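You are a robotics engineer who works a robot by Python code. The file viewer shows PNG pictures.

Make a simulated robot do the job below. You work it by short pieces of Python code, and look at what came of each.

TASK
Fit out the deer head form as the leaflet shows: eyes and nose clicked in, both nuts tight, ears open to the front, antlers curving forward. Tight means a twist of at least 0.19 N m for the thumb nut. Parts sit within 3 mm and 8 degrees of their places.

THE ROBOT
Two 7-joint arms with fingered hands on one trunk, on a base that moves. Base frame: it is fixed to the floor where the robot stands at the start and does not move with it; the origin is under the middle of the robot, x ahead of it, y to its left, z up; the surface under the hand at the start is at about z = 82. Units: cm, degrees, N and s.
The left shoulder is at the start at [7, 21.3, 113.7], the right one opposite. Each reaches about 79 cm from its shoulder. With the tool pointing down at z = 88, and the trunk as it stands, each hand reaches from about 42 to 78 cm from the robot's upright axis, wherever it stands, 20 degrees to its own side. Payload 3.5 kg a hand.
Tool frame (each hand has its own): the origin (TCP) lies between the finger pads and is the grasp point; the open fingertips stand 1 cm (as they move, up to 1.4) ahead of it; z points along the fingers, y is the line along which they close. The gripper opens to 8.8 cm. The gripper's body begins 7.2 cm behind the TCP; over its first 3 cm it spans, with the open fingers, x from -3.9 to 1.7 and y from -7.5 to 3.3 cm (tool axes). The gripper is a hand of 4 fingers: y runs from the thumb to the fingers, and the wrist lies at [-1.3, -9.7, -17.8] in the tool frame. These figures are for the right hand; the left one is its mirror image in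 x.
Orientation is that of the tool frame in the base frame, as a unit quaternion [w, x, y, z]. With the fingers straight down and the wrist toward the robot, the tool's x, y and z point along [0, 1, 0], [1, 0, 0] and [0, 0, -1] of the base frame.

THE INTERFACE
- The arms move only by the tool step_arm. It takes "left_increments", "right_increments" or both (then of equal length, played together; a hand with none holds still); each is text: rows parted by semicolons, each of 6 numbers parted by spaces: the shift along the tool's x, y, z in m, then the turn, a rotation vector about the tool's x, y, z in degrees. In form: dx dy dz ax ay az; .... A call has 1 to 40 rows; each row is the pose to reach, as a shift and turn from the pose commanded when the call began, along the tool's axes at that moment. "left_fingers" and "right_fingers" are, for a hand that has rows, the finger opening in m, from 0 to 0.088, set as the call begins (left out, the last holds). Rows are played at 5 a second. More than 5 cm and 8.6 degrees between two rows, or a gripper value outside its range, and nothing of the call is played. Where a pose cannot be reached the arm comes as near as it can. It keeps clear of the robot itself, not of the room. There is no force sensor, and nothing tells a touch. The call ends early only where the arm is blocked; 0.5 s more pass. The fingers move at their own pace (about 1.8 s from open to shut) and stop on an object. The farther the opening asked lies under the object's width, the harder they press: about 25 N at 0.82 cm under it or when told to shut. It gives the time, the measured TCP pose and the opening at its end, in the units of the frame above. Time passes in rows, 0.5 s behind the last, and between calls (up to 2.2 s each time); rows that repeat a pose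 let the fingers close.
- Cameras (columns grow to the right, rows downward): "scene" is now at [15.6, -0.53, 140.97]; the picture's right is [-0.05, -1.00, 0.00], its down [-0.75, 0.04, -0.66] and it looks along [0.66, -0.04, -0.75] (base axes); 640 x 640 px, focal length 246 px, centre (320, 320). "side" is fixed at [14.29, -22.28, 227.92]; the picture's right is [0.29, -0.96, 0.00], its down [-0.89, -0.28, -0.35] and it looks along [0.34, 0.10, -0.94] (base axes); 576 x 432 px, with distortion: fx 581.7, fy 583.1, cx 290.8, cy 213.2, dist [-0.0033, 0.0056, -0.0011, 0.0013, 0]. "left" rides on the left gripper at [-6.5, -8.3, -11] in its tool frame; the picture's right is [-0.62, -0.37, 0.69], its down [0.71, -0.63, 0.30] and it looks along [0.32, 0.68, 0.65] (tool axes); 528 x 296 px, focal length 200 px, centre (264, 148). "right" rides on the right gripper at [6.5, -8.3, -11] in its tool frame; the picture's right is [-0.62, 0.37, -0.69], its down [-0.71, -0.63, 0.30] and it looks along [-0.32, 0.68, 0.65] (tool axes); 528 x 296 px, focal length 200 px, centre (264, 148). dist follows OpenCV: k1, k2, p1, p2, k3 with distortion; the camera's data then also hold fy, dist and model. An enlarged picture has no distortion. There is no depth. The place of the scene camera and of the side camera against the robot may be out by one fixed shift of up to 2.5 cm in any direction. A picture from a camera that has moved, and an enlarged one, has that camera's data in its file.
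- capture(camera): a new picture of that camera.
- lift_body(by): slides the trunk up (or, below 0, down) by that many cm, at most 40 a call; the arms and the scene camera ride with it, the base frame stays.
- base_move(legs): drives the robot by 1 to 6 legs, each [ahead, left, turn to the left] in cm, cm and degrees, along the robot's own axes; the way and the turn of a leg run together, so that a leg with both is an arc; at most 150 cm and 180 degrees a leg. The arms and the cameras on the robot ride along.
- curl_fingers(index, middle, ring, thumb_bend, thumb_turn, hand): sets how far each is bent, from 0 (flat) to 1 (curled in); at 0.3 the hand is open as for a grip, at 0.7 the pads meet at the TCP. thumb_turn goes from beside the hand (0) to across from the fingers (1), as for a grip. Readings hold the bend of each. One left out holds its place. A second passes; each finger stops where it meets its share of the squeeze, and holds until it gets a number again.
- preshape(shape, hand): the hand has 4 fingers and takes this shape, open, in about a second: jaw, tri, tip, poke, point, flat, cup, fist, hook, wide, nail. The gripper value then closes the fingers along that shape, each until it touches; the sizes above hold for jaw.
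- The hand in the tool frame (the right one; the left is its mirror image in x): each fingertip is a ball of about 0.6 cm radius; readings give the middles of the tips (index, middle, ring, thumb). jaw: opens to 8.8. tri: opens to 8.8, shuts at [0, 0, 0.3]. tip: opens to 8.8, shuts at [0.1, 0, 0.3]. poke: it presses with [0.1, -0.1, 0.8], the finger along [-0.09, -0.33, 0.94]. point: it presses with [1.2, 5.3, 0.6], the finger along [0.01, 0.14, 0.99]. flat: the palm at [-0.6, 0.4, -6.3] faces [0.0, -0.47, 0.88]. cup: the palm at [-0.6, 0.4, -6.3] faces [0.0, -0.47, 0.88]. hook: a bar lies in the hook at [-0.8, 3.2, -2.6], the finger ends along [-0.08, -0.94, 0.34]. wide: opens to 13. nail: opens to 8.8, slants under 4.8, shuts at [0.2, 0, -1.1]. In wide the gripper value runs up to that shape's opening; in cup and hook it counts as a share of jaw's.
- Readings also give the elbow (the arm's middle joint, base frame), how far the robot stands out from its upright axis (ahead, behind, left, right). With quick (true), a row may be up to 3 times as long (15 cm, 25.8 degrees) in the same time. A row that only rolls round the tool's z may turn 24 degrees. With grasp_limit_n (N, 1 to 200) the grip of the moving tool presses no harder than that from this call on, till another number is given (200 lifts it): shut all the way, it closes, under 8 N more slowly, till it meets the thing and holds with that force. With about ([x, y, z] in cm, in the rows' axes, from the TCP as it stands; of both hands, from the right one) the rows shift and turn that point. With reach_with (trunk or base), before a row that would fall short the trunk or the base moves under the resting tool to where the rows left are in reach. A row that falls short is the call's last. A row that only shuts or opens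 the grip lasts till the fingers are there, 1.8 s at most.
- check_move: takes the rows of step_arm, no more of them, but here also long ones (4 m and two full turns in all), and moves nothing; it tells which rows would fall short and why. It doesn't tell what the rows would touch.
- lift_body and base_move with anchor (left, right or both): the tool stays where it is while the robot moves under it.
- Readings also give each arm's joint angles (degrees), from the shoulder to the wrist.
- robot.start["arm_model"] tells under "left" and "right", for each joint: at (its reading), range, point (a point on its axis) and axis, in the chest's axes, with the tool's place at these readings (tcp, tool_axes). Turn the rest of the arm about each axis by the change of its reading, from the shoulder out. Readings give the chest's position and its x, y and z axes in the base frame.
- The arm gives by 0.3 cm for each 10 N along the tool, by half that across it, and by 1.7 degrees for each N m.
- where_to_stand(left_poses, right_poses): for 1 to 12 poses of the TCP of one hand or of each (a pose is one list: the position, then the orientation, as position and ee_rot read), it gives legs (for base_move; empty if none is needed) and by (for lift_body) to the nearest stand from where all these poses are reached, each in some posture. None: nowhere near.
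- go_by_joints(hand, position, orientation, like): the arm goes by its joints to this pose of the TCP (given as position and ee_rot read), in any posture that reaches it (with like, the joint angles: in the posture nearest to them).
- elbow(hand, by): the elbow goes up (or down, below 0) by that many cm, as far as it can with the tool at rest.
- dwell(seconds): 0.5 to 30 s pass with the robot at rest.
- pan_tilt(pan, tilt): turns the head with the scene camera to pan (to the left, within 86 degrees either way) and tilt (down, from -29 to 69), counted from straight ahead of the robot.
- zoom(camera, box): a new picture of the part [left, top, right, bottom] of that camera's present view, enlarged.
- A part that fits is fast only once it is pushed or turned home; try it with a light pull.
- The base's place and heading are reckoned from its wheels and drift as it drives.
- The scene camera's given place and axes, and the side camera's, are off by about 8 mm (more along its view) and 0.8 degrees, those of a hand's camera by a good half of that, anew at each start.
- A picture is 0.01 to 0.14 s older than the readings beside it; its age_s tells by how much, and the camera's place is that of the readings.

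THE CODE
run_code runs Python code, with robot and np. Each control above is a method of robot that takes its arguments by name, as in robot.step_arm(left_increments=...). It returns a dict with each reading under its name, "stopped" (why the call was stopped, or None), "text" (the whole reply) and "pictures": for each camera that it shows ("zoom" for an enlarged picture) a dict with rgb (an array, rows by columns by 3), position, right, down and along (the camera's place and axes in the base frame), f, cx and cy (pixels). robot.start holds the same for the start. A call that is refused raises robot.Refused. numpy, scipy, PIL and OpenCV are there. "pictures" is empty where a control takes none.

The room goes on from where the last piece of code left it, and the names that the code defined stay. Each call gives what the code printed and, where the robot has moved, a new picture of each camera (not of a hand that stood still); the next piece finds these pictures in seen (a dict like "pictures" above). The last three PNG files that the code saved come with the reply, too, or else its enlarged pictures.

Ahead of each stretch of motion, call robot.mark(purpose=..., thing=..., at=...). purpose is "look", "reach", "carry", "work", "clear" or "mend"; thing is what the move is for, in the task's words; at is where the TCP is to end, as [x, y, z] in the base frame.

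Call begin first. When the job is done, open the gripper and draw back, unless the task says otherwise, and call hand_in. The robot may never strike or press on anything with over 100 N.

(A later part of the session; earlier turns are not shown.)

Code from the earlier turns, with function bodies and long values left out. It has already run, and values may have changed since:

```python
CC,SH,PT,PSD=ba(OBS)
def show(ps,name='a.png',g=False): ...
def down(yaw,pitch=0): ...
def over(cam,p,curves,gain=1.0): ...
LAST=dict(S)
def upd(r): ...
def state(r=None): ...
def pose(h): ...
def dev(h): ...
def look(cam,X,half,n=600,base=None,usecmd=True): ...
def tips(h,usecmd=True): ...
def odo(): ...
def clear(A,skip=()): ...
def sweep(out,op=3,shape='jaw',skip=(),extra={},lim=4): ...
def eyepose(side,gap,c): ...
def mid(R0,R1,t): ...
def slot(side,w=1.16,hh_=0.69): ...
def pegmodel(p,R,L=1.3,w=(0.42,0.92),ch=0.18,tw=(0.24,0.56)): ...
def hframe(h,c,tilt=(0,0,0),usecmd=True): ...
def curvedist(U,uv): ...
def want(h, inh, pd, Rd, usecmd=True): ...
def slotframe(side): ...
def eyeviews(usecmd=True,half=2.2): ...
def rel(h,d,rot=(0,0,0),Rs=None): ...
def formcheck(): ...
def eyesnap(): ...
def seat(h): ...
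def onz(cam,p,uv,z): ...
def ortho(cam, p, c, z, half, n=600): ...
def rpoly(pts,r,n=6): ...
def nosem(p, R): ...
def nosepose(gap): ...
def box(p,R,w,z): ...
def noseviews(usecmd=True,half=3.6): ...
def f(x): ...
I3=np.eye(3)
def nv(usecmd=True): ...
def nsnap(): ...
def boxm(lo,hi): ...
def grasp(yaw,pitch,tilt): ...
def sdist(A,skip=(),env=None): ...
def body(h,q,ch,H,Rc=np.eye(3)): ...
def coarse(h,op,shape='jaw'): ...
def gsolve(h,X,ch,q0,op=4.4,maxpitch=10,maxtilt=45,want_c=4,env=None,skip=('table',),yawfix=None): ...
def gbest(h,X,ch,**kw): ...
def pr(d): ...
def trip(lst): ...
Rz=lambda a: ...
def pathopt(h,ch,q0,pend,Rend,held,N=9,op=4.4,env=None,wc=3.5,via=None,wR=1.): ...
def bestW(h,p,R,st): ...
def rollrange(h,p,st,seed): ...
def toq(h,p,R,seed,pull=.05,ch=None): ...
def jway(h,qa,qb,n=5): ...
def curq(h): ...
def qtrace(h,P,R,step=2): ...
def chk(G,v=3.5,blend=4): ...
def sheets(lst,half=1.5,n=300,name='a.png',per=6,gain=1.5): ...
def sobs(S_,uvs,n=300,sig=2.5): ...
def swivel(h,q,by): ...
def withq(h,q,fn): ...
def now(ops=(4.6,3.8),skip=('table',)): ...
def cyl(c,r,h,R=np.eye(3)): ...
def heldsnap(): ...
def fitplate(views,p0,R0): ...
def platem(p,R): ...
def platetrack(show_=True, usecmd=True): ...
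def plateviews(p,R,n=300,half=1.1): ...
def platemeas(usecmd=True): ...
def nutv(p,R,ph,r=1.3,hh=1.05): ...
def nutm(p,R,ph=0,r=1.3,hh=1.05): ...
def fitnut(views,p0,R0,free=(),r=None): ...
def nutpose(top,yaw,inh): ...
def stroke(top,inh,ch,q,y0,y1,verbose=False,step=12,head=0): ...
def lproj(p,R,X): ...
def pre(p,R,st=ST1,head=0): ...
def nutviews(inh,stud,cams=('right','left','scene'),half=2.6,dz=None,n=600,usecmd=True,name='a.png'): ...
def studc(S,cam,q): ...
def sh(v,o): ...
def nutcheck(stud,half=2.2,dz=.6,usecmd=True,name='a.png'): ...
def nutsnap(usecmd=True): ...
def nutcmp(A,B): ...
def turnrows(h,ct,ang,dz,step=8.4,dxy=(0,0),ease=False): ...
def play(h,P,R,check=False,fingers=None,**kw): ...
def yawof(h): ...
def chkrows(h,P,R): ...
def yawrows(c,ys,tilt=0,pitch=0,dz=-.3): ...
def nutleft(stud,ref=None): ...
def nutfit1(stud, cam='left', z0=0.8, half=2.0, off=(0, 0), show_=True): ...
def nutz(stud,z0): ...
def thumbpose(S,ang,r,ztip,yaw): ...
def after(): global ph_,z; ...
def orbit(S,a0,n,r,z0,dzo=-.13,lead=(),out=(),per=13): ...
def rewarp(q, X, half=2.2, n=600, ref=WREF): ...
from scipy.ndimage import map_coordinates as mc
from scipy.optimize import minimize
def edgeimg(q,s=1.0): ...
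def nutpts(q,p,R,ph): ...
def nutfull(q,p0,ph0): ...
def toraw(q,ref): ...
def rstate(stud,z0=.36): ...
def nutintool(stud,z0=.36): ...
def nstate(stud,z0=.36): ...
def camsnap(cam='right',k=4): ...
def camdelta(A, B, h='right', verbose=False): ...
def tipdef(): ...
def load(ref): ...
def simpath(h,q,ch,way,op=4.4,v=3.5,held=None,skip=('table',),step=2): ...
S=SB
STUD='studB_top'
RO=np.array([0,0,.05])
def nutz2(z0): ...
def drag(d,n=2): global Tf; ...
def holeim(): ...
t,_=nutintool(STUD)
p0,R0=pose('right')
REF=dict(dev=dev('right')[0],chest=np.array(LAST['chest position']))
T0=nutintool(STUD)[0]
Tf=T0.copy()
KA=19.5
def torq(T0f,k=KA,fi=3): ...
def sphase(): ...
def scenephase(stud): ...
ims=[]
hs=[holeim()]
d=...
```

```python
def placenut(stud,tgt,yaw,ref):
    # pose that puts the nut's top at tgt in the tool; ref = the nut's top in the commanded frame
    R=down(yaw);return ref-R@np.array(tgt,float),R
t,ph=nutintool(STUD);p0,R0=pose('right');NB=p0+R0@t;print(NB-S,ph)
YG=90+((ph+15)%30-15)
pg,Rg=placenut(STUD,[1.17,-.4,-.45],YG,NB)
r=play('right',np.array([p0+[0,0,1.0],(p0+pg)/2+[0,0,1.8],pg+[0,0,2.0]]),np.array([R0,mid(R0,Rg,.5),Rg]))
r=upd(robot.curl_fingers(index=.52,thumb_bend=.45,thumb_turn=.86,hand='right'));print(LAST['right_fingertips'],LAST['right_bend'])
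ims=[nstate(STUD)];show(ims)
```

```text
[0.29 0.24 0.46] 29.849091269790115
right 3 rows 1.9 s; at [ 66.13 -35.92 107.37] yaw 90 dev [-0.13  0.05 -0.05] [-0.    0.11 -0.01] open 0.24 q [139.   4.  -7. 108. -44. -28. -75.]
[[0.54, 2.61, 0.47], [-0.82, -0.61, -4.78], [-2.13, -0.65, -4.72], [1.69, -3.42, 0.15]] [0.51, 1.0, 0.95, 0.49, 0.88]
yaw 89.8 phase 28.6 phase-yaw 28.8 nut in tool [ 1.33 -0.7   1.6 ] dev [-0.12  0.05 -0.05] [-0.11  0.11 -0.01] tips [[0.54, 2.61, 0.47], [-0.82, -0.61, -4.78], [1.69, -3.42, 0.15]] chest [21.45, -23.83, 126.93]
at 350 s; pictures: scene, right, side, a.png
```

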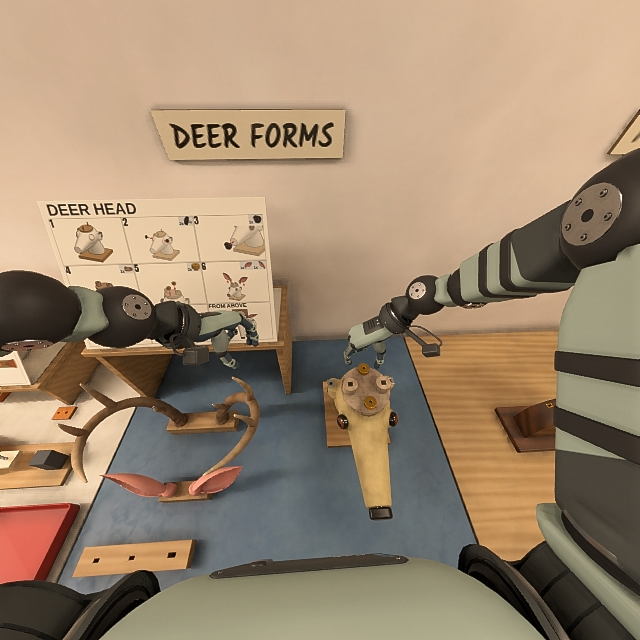

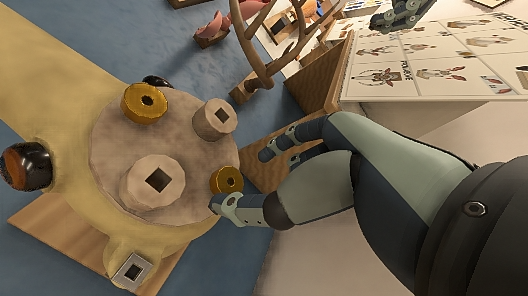

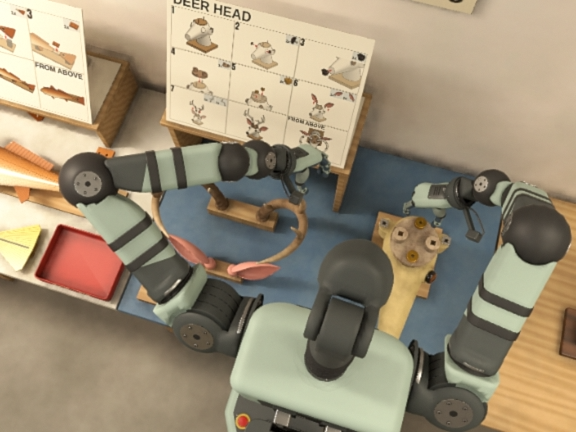

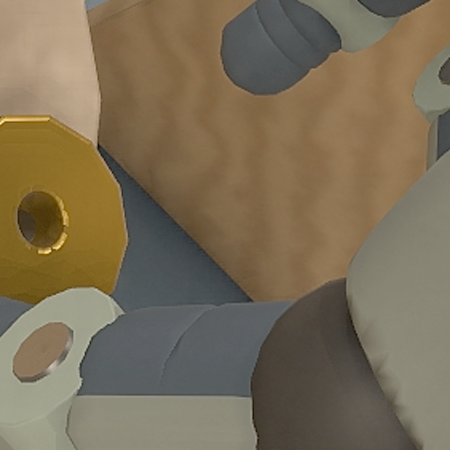

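```python
p0,R0=pose('right');d=R0@np.array([.2,-.15,0])
r=play('right',np.array([p0+d+[0,0,-1.0],p0+d+[0,0,-1.7],p0+d+[0,0,-2.03]]),np.array([R0]*3))
ims=[nstate(STUD)];REF=dict(dev=dev('right')[0],chest=np.array(LAST['chest position']));T0=nutintool(STUD)[0];Tf=T0.copy();hs=[holeim()];print('scene phase',scenephase(STUD))
def pinch(ix0=.52,kf=9.5,Ft=25.):
    t,ph=nutintool(STUD);s_=((Tf-t)[:2]+(dev('right')[0]-REF['dev'])[:2])/2;net=-KA*s_;ti=np.array(LAST['right_fingertips'][0])[:2];tt=np.array(LAST['right_fingertips'][3])[:2]
    Fi=np.array([-(ti[0]-ix0)*kf,net[1]-Ft]);Fth=net-Fi;T=0
    for tip,F in((ti,Fi),(tt,Fth)):
        r_=tip-t[:2];c=r_/np.linalg.norm(r_)*1.28;T+=c[0]*F[1]-c[1]*F[0]
    print('   net',np.round(net),'index',np.round(Fi),'at',ti-t[:2],'thumb',np.round(Fth),'at',tt-t[:2],'torque %.2f'%(T/100),'scene phase',scenephase(STUD),'bend',LAST['right_bend'])
r=upd(robot.curl_fingers(index=.85,thumb_bend=.85,hand='right'));ims.append(nstate(STUD));pinch();hs.append(holeim())
show(ims+[over('scene',look('scene',S+[0,0,-.2],2.6,450),[],1.6)]);show(hs,'b.png')
```

```text
right 3 rows 0.8 s; at [ 65.93 -36.07 105.34] yaw 90 dev [0.09 0.02 0.04] [-0.    0.23 -0.01] open 4.77 q [136.   4.  -7. 108. -44. -26. -77.]
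yaw 89.8 phase 30.0 phase-yaw 0.2 nut in tool [ 1.07 -0.45 -0.49] dev [0.09 0.02 0.04] [-0.    0.23 -0.01] tips [[0.54, 2.61, 0.47], [-0.82, -0.61, -4.78], [1.67, -3.5, 0.16]] chest [21.45, -23.83, 126.93]
scene phase 29.5
yaw 89.8 phase 0.8 phase-yaw 1.0 nut in tool [ 1.11  0.11 -0.48] dev [-0.05 -0.53  0.08] [ 0.11  0.11 -0.01] tips [[0.68, 1.48, 0.23], [-0.82, -0.61, -4.78], [1.62, -1.55, 0.16]] chest [21.35, -24.02, 127.02]
   net [ 2. 11.] index [ -2. -14.] at [-0.44  1.37] thumb [ 3. 25.] at [ 0.5  -1.66] torque 0.21 scene phase 29.9 bend [0.63, 1.0, 0.95, 0.63, 0.91]
at 352 s; pictures: scene, right, side, a.png, b.png
```

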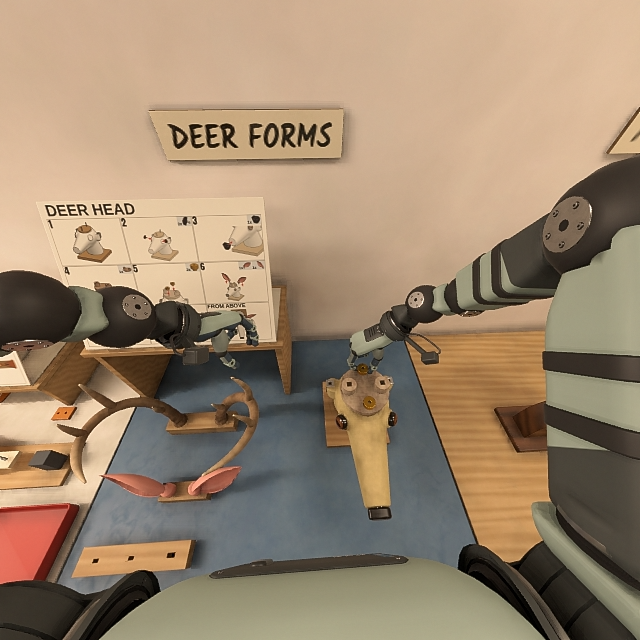

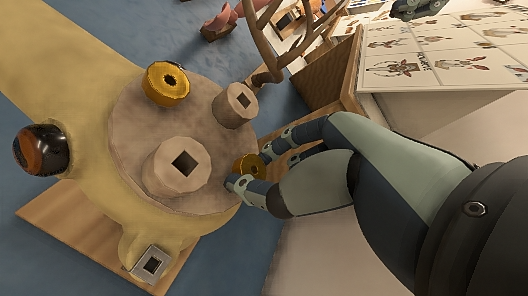

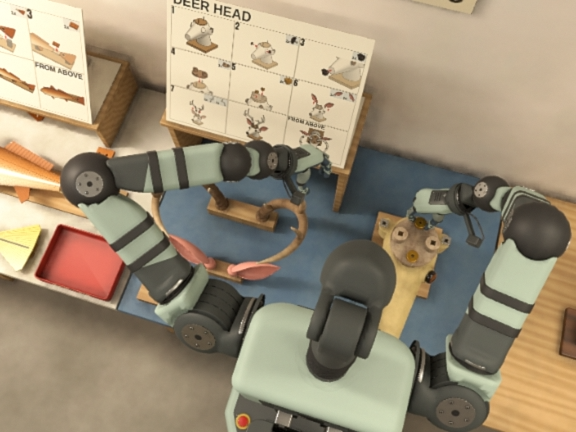

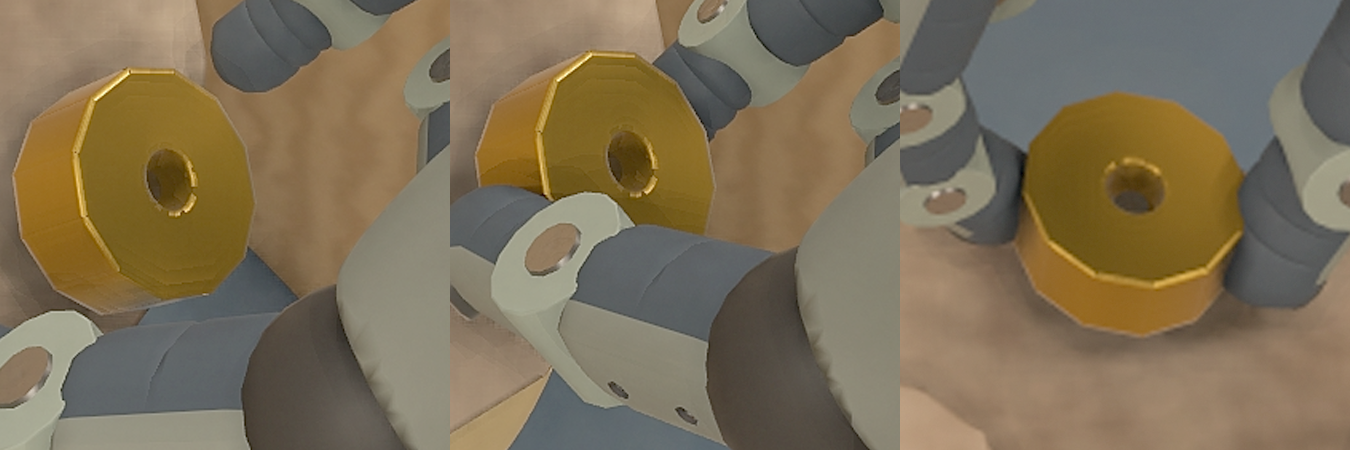

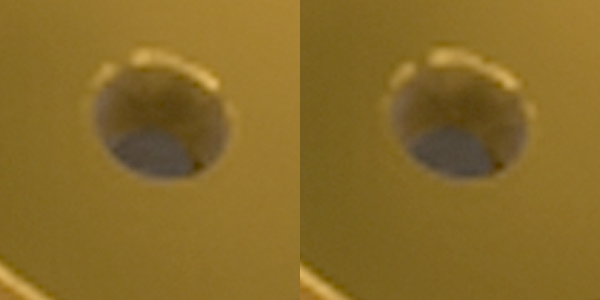

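```python
def shove(d,ang=0,n=3):
    global Tf
    p0,R0=pose('right');d=np.array(d,float);c=p0+R0@Tf
    P=np.array([c+Rz(ang*(k+1)/n)@(p0+R0@d*(k+1)/n-c) for k in range(n)]);R=np.array([Rz(ang*(k+1)/n)@R0 for k in range(n)]);Tf=Tf-d
    r=play('right',P,R);im=nstate(STUD);pinch();return im
ims=[shove([0,-.8,0])];hs=[holeim()]
show(ims+[over('scene',look('scene',S+[0,0,-.2],2.6,450),[],1.6)]);show(hs,'b.png')
```

```text
right 3 rows 0.9 s; at [ 65.93 -36.87 105.34] yaw 90 dev [0.04 0.   0.04] [-0.23 -0.   -0.24] open 1.67 q [136.   5.  -8. 108. -44. -26. -78.]
yaw 89.8 phase 0.6 phase-yaw 0.7 nut in tool [ 1.08  0.43 -0.48] dev [0.04 0.   0.04] [-0.23 -0.   -0.24] tips [[0.63, 1.81, 0.17], [-0.82, -0.61, -4.78], [1.66, -1.16, 0.08]] chest [21.51, -23.96, 127.04]
   net [1. 1.] index [ -1. -24.] at [-0.45  1.39] thumb [ 2. 25.] at [ 0.58 -1.58] torque 0.24 scene phase 29.5 bend [0.6, 1.0, 0.95, 0.64, 0.91]
at 353 s; pictures: scene, side, a.png, b.png
```

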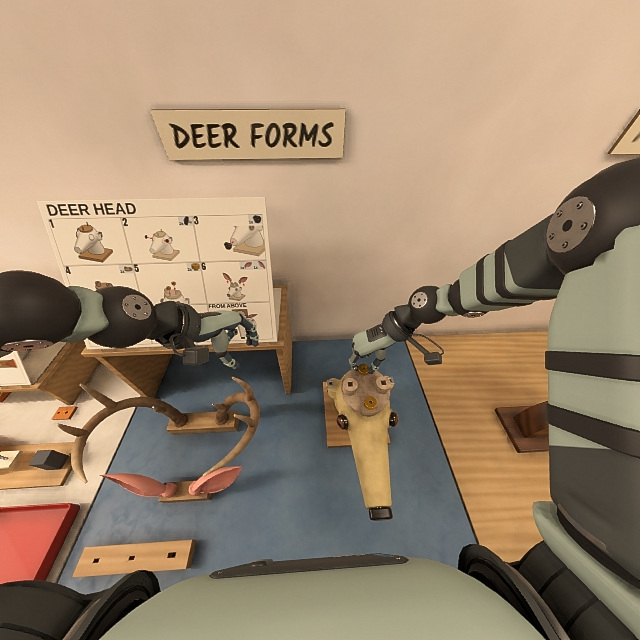

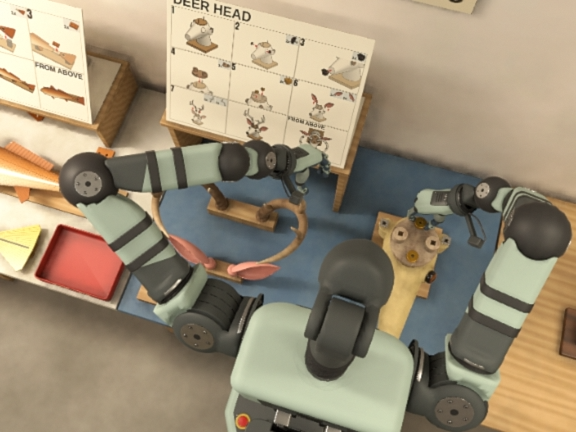

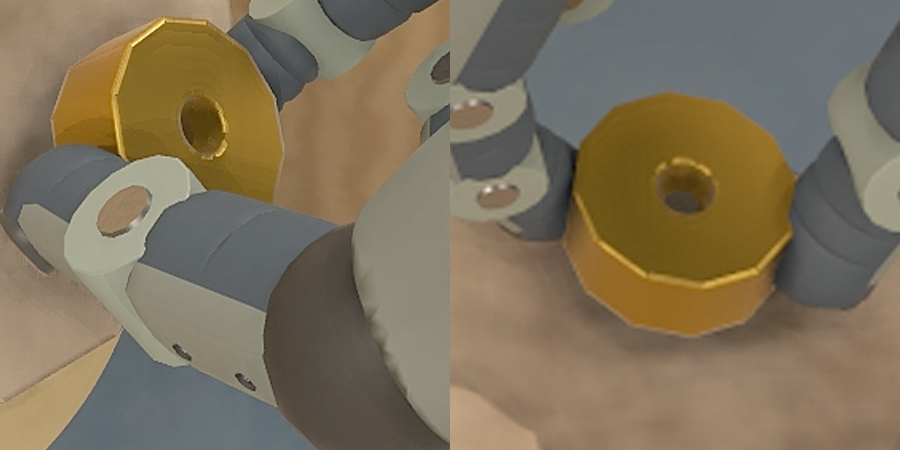

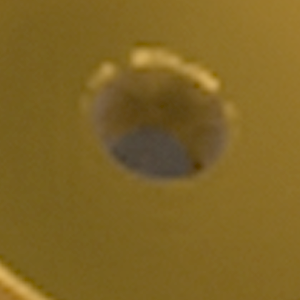

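```python
r=upd(robot.curl_fingers(thumb_bend=.95,hand='right'));ims=[nstate(STUD)];pinch();hs.append(holeim())
show(ims+[over('scene',look('scene',S+[0,0,-.2],2.6,450),[],1.6)]);show(hs,'b.png')
```

```text
yaw 89.8 phase 29.9 phase-yaw 0.0 nut in tool [ 0.89  0.02 -0.43] dev [ 0.25  0.28 -0.05] [-0.23  0.34 -0.13] tips [[0.55, 1.43, 0.24], [-0.82, -0.61, -4.78], [2.44, -0.88, 0.15]] chest [21.23, -23.62, 126.99]
   net [-3. -6.] index [ -0. -31.] at [-0.35  1.41] thumb [-3. 25.] at [ 1.54 -0.9 ] torque 0.36 scene phase 29.6 bend [0.63, 1.0, 0.95, 0.7, 0.85]
at 354 s; pictures: scene, right, side, a.png, b.png
```

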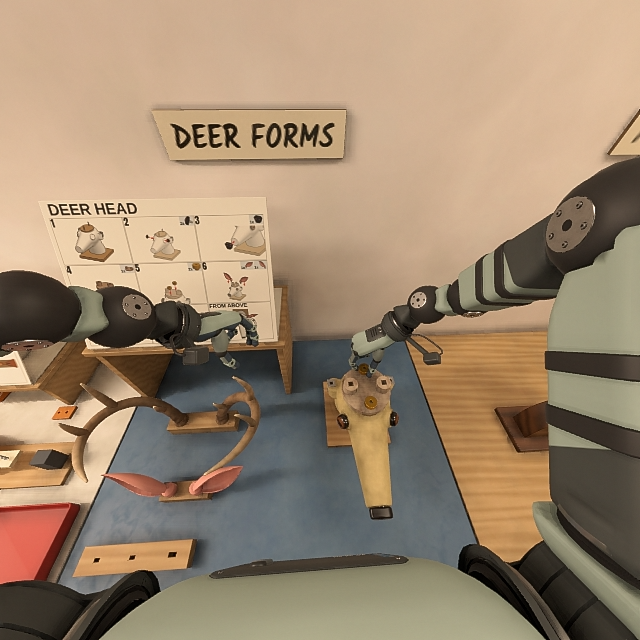

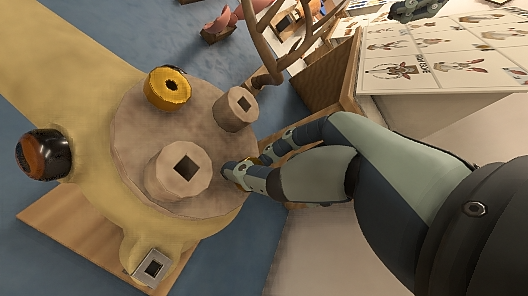

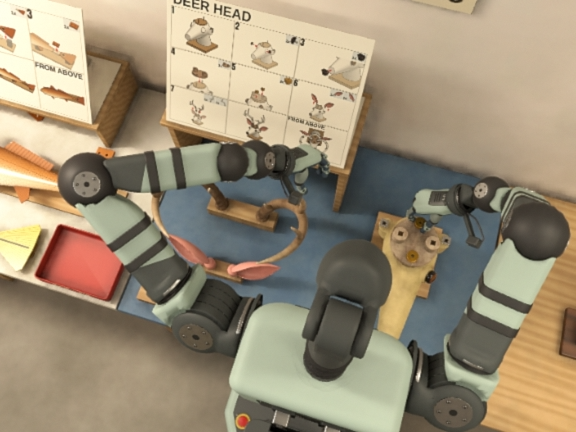

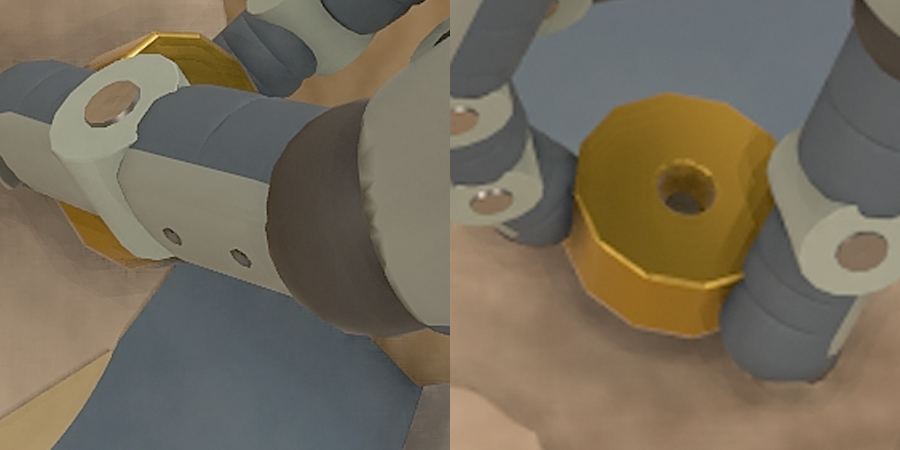

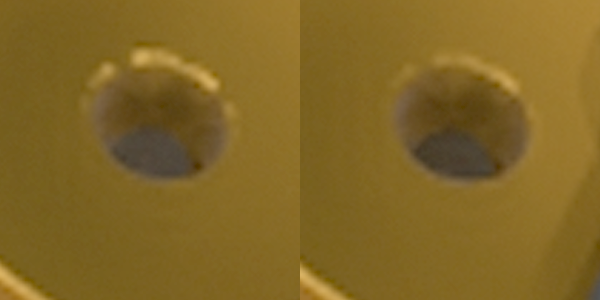

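```python
r=upd(robot.curl_fingers(index=.55,thumb_bend=.48,thumb_turn=.875,hand='right'));print(LAST['right_fingertips'],LAST['right_bend'])
def setup(stud,yawc,nx=None):
    global REF,T0,Tf
    t,ph=nutintool(stud);ph=scenephase(stud) if abs((scenephase(stud)-ph+15)%30-15)<4 else ph;p0,R0=pose('right');NB=p0+R0@t
    f=LAST['right_fingertips'];nx=(f[0][0]+f[3][0]-.12)/2 if nx is None else nx
    YG=yawc+((ph+3-yawc+15)%30-15);pg,Rg=placenut(stud,[nx,-.85,-.45],YG,NB);n=max(3,int(np.ceil(abs(YG-yawof('right'))/8)))
    r=play('right',np.array([p0+(pg-p0)*(k+1)/n for k in range(n)]),np.array([mid(R0,Rg,(k+1)/n) for k in range(n)]))
    im=nstate(stud);REF=dict(dev=dev('right')[0],chest=np.array(LAST['chest position']));T0=nutintool(stud)[0];Tf=T0.copy();return im
ims=[setup(STUD,92)];hs=[holeim()]
r=upd(robot.curl_fingers(index=.85,hand='right'));ims.append(nstate(STUD));torq(Tf,fi=0)
p0,R0=pose('right');d=np.array([0,-1.6,0]);Tf=Tf-d
r=play('right',np.array([p0+R0@d*(k+1)/4 for k in range(4)]),np.array([R0]*4));ims.append(nstate(STUD));torq(Tf,fi=0);print(scenephase(STUD),LAST['right_bend'])
show(ims+[over('scene',look('scene',S+[0,0,-.2],2.6,450),[],1.6)])
```

```text
[[0.52, 2.35, 0.32], [-0.82, -0.61, -4.78], [-2.13, -0.65, -4.72], [1.59, -3.28, 0.1]] [0.55, 1.0, 0.95, 0.49, 0.9]
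right 3 rows 1.2 s; at [ 65.71 -35.68 105.41] yaw 93 dev [0.1  0.04 0.09] [ 0.12 -0.23  0.03] open 4.11 q [136.   3.  -7. 107. -45. -27. -79.]
yaw 93.1 phase 29.7 phase-yaw 26.6 nut in tool [ 0.83 -0.86 -0.44] dev [0.1  0.04 0.09] [ 0.12 -0.23  0.03] tips [[0.52, 2.35, 0.32], [-0.82, -0.61, -4.78], [1.52, -3.17, 0.22]] chest [21.37, -23.74, 126.96]
yaw 93.1 phase 1.8 phase-yaw 28.7 nut in tool [ 1.06 -1.35 -0.44] dev [-0.22  0.54  0.12] [ 0.01 -0.23  0.03] tips [[0.95, 0.15, -0.35], [-0.82, -0.61, -4.78], [1.53, -3.17, 0.28]] chest [21.56, -23.46, 126.92]
   shift [-0.23  0.49] normal 10 N tangent -4 N torque -0.05 tip-nut [-0.11  1.5 ] lead -176
   shift [-0.32  0.5 ] normal 10 N tangent -6 N torque -0.07 tip-nut [-0.11  1.5 ] lead -176
right 4 rows 1.3 s; at [ 65.8  -37.28 105.41] yaw 93 dev [ 0.06  0.85 -0.19] [-0.44 -0.47  0.03] open 3.27 q [136.   5.  -8. 107. -46. -28. -80.]
yaw 93.1 phase 0.4 phase-yaw 27.3 nut in tool [ 0.97 -0.17 -0.3 ] dev [ 0.06  0.85 -0.19] [-0.44 -0.47  0.03] tips [[0.99, 1.43, 0.18], [-0.82, -0.61, -4.78], [1.34, -3.25, 0.16]] chest [21.41, -23.45, 126.93]
   shift [-0.14  0.91] normal 18 N tangent -3 N torque -0.04 tip-nut [0.02 1.6 ] lead 179
   shift [-0.04  0.81] normal 16 N tangent -1 N torque -0.01 tip-nut [0.02 1.6 ] lead 179
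29.2 [0.63, 1.0, 0.95, 0.52, 0.91]
at 359 s; pictures: scene, right, side, a.png
```

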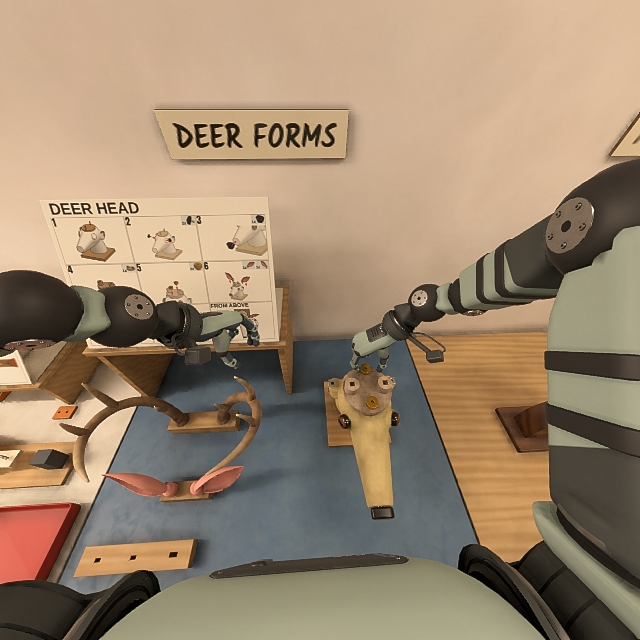

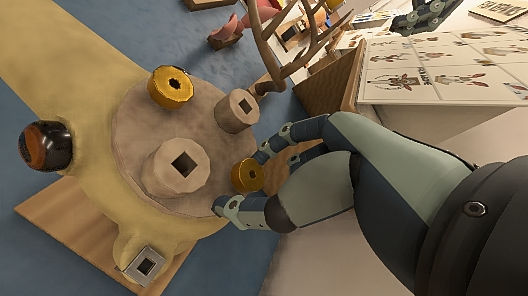

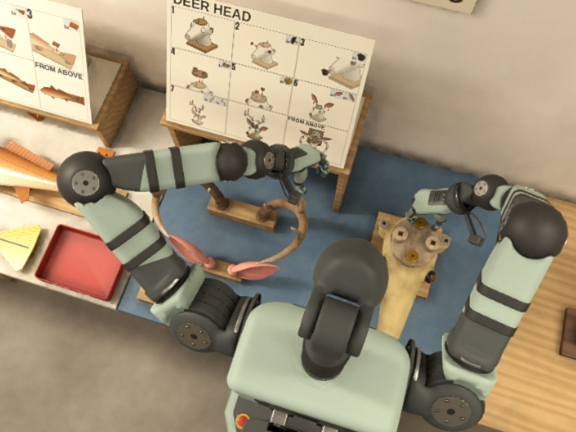

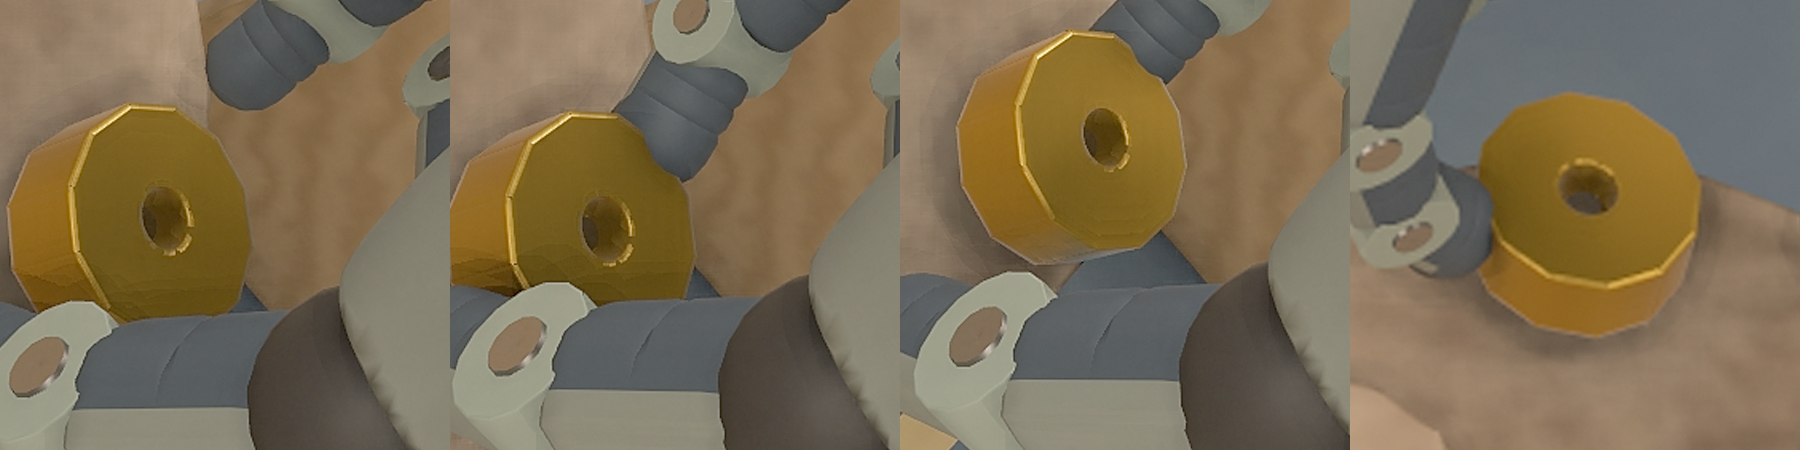

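```python
p0,R0=pose('right')
r=upd(robot.curl_fingers(index=.48,thumb_bend=.42,thumb_turn=1.0,hand='right'));print(LAST['right_fingertips'],LAST['right_bend'])
def setupT(stud,yawc,ny=-.5,off=.72,nu=17):
    global REF,T0,Tf
    t,ph=nutintool(stud);sp=scenephase(stud);ph=sp if abs((sp-ph+15)%30-15)<4 else ph;p0,R0=pose('right');NB=p0+R0@t
    YG=yawc+((ph+15+nu-yawc+15)%30-15);pg,Rg=placenut(stud,[-off,ny,-.42],YG,NB);n=max(3,int(np.ceil(abs(YG-yawof('right'))/8)))
    r=play('right',np.array([p0+(pg-p0)*(k+1)/n for k in range(n)]),np.array([mid(R0,Rg,(k+1)/n) for k in range(n)]))
    im=nstate(stud);REF=dict(dev=dev('right')[0],chest=np.array(LAST['chest position']));T0=nutintool(stud)[0];Tf=T0.copy();return im
ims=[setupT(STUD,92)];hs=[holeim()];print(scenephase(STUD),tips('right')-S)
show(ims+[over('scene',look('scene',S+[-1,0,0],5,450),[],1.6)])
```

```text
[[0.69, 3.14, 0.31], [-0.82, -0.61, -4.78], [-2.13, -0.65, -4.72], [-0.03, -3.69, 0.37]] [0.47, 1.0, 0.95, 0.39, 1.0]
right 3 rows 1.0 s; at [ 64.09 -36.05 105.47] yaw 93 dev [-0.02 -0.03  0.03] [ 0.12 -0.11 -0.37] open 5.23 q [138.   3.  -8. 112. -45. -26. -81.]
yaw 92.7 phase 29.2 phase-yaw 26.5 nut in tool [-0.73 -0.5  -0.34] dev [-0.02 -0.03  0.03] [ 0.12 -0.11 -0.37] tips [[0.52, 3.04, 0.31], [-0.82, -0.61, -4.78], [-0.03, -3.69, 0.37]] chest [21.45, -23.8, 127.05]
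29.9 [[-1.23  3.52 -0.24]
 [ 0.28 -0.06  4.85]
 [ 1.59 -0.03  4.8 ]
 [-0.34 -3.17 -0.3 ]]
at 362 s; pictures: scene, right, side, a.png
```

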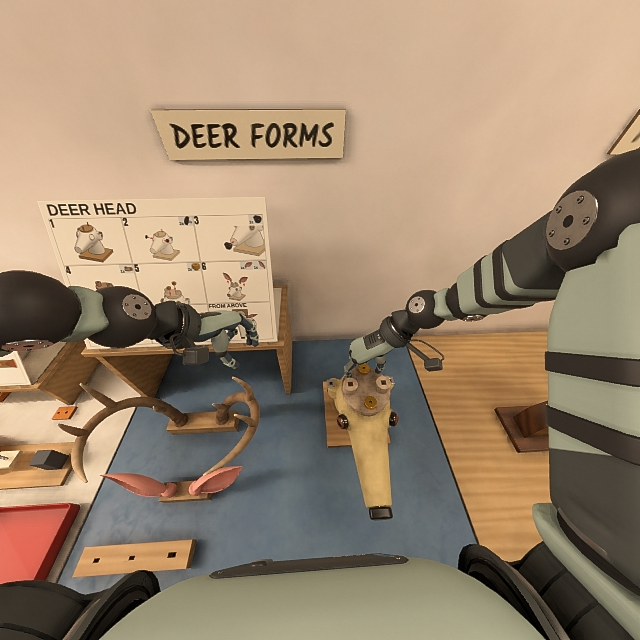

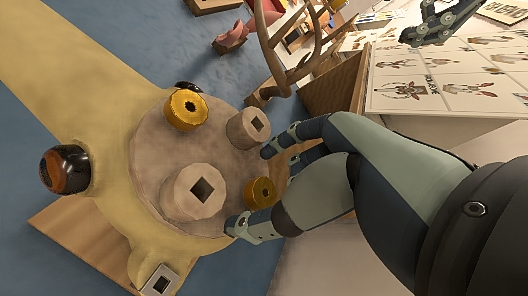

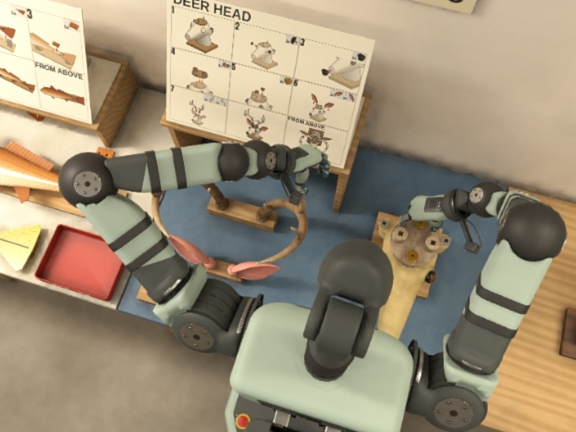

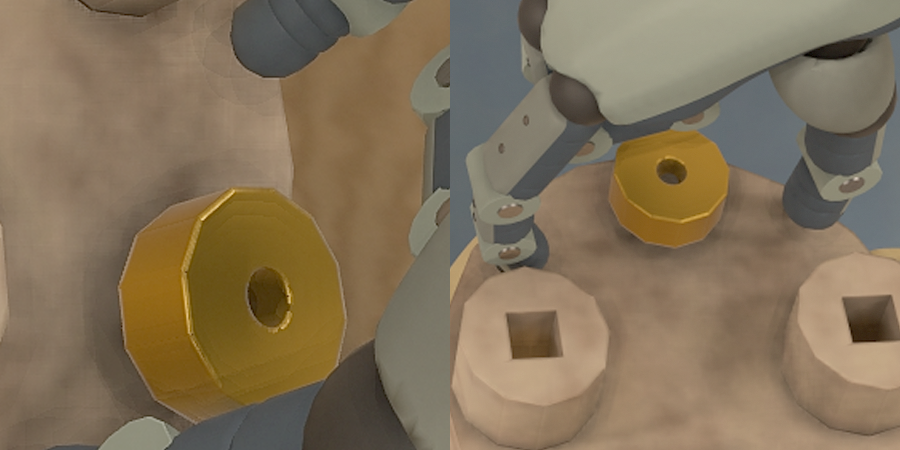

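```python
print(S,STUD,KA,RO,Tf,REF)
state()
```

```text
[ 64.67 -36.56 105.37] studB_top 19.5 [0.   0.   0.05] [-0.73 -0.5  -0.34] {'dev': array([-0.02, -0.03,  0.03]), 'chest': array([ 21.45, -23.8 , 127.05])}
left [ 62.46 -12.5  117.01] z [-0.109, -0.235, -0.966] y [0.906, -0.423, 0.001] open 4.05 q [147.9, 51.8, 50.4, 133.7, 40.4, -6.1, -25.3] elb [40.18, 19.32, 142.87]
right [ 64.09 -36.05 105.47] z [0.0, 0.0, -1.0] y [-0.047, 0.999, 0.0] open 5.23 q [137.6, 3.1, -8.1, 111.6, -44.8, -25.8, -80.9] elb [49.76, -47.04, 146.92]
t 361.6 stopped None base [21.15, -23.56, 0.3] chest [21.45, -23.8, 127.05]
at 362 s; pictures: none, as the robot has not moved
```

```python
robot.mark(purpose='work',thing='second thumb nut',at=[64.1,-36.0,105.5])
h0=holeim();print(scenephase(STUD))
upd(robot.curl_fingers(thumb_bend=.75,hand='right'))
im=nstate(STUD);torq(Tf);print(scenephase(STUD),LAST['right_bend'])
show([im,h0,holeim()]) if False else None
```

```text
29.9
yaw 92.7 phase 29.0 phase-yaw 26.3 nut in tool [-0.8   0.58 -0.47] dev [ 0.06 -1.11  0.2 ] [0.34 0.01 0.55] tips [[0.52, 3.04, 0.31], [-0.82, -0.61, -4.78], [-0.1, -0.86, 0.27]] chest [21.2, -24.43, 127.0]
   shift [ 0.07 -1.07] normal 19 N tangent 8 N torque 0.10 tip-nut [ 0.7  -1.44] lead 26
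   shift [ 0.08 -1.08] normal 20 N tangent 8 N torque 0.10 tip-nut [ 0.7  -1.44] lead 26
29.2 [0.49, 1.0, 0.95, 0.69, 1.0]
at 363 s; pictures: scene, right, left, side, 1539_zoom.png, 1540_zoom.png, 1542_zoom.png
```

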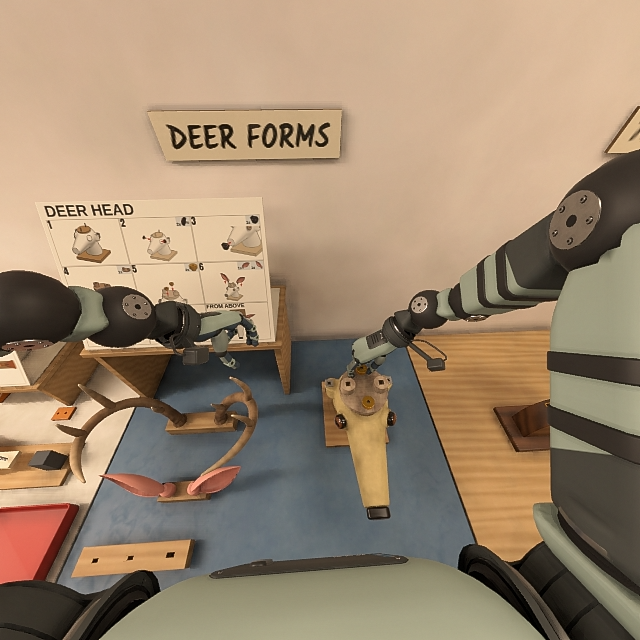

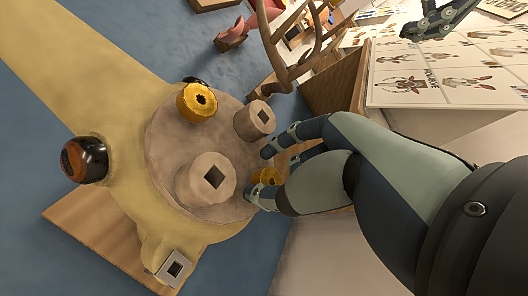

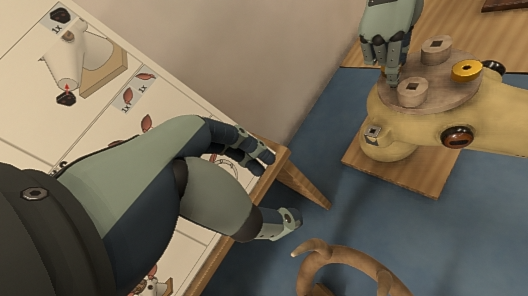

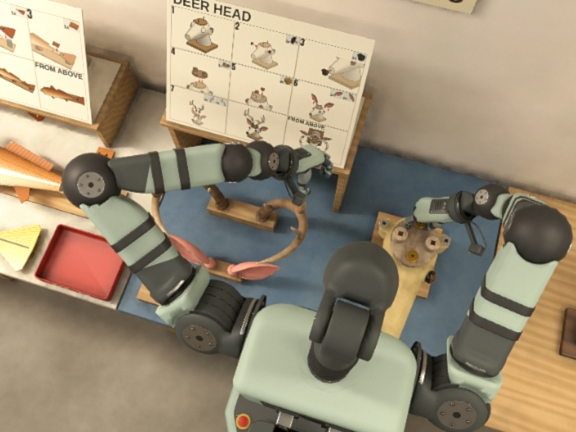

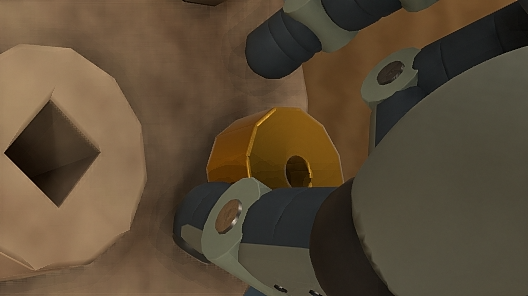

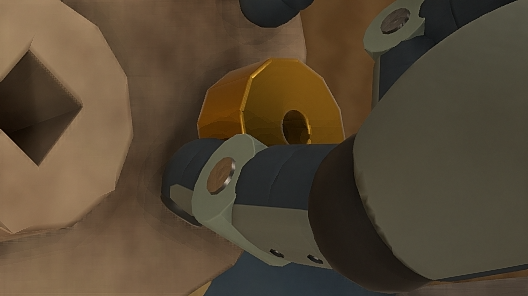

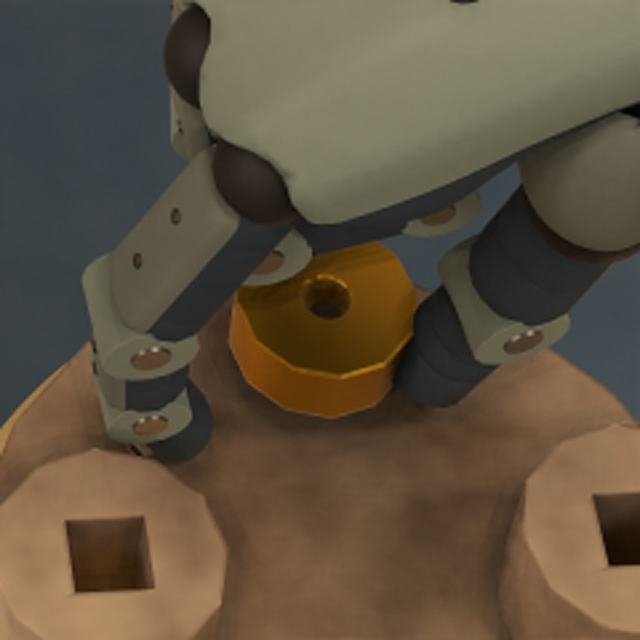

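```python
im=drag([.12,.9,0],2);print(scenephase(STUD),LAST['right_bend'])
show([im,over('scene',look('scene',S+[0,0,.3],2.2,450),[],1.5)])
```

```text
right 2 rows 1.7 s; at [ 63.93 -35.16 105.47] yaw 93 dev [ 0.15 -0.4   0.14] [ 0.   -0.11 -0.03] open 0.27 q [138.   3.  -8. 112. -45. -25. -81.]
yaw 92.7 phase 29.1 phase-yaw 26.4 nut in tool [-1.   -1.02 -0.41] dev [ 0.15 -0.4   0.14] [ 0.   -0.11 -0.03] tips [[0.52, 3.04, 0.31], [-0.78, -0.6, -4.96], [0.13, 1.56, -0.73]] chest [21.46, -23.73, 126.9]
   shift [ 0.15 -0.38] normal -6 N tangent 6 N torque 0.07 tip-nut [1.13 2.58] lead 156
   shift [ 0.17 -0.36] normal -5 N tangent 6 N torque 0.08 tip-nut [1.13 2.58] lead 156
3.7 [0.49, 1.0, 0.95, 0.86, 1.0]
at 365 s; pictures: scene, right, left, side, a.png
```

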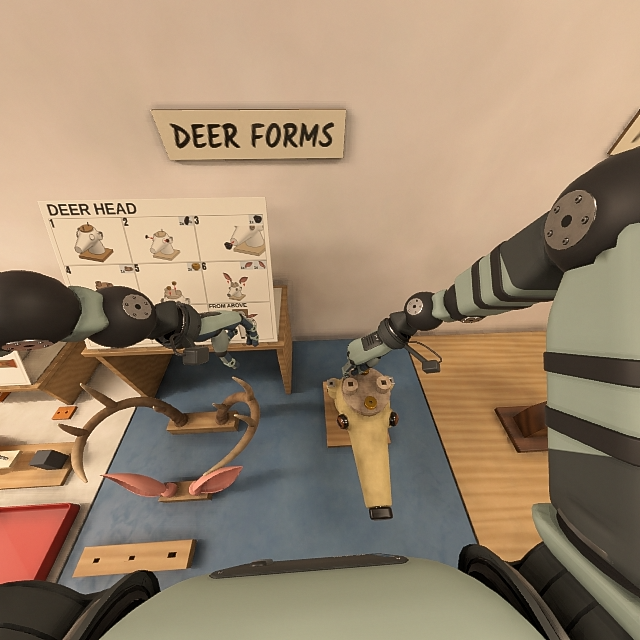

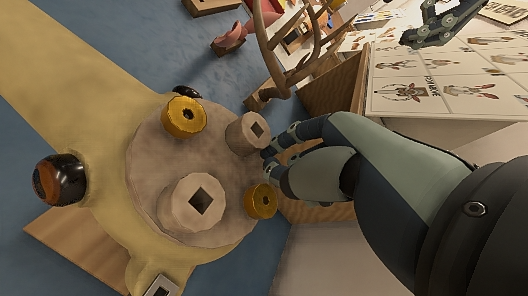

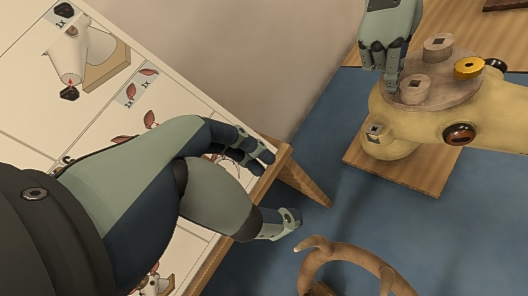

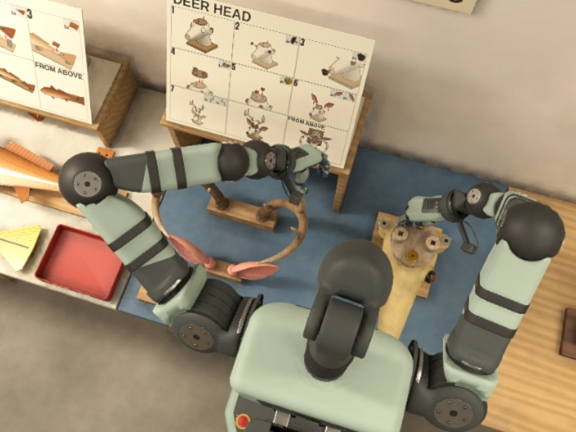

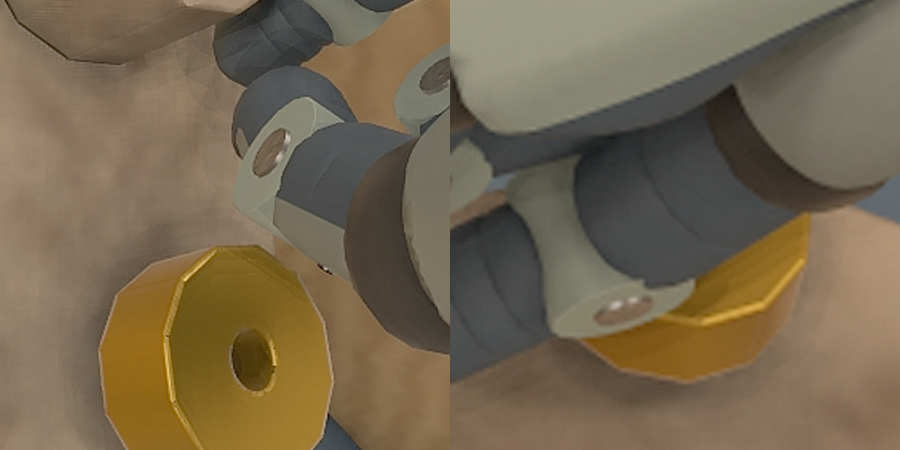

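```python
robot.mark(purpose='mend',thing='second thumb nut',at=[64.4,-36.2,105.5])
p0,R0=pose('right')
NBk=np.array([64.09,-36.05,105.47])+down(92.7)@np.array([-.73,-.5,-.34])
print(NBk)
pg,Rg=placenut(STUD,[-.33,-.5,-.42],74,NBk)
up=pg+[0,0,2.0]
P=np.array([p0+[0,0,1.2],(p0+up)/2+[0,0,1.0],up*.8+p0*.2+[0,0,.4],up]);Rr=np.array([R0,mid(R0,Rg,.35),mid(R0,Rg,.7),Rg])
print(P);print(chkrows('right',P,Rr))
r=play('right',P,Rr)
upd(robot.curl_fingers(thumb_bend=.45,hand='right'))
im=nstate(STUD);print(scenephase(STUD))
show([over('right',look('right',S,3,450),[],1.6),over('scene',look('scene',S+[0,0,.3],3,450),[],1.5)])
```

```text
[ 64.84 -36.52 105.81]
[[ 63.93 -35.16 106.67]
 [ 64.29 -35.55 107.43]
 [ 64.52 -35.79 107.41]
 [ 64.66 -35.94 107.39]]
every row is in reach
right 4 rows 1.9 s; at [ 64.66 -35.94 107.39] yaw 74 dev [ 0.02 -0.04  0.09] [ 0.13  0.1  -0.12] open 0.27 q [144.   3.  -8. 119. -40. -15. -68.]
yaw 74.0 phase 0.1 phase-yaw 16.1 nut in tool [-0.43 -0.41  1.55] dev [ 0.01 -0.06  0.09] [ 0.13  0.1  -0.12] tips [[0.52, 3.04, 0.31], [-0.78, -0.65, -4.88], [-0.07, -3.33, 0.33]] chest [21.42, -23.66, 126.96]
0.7
at 368 s; pictures: scene, right, side, a.png
```

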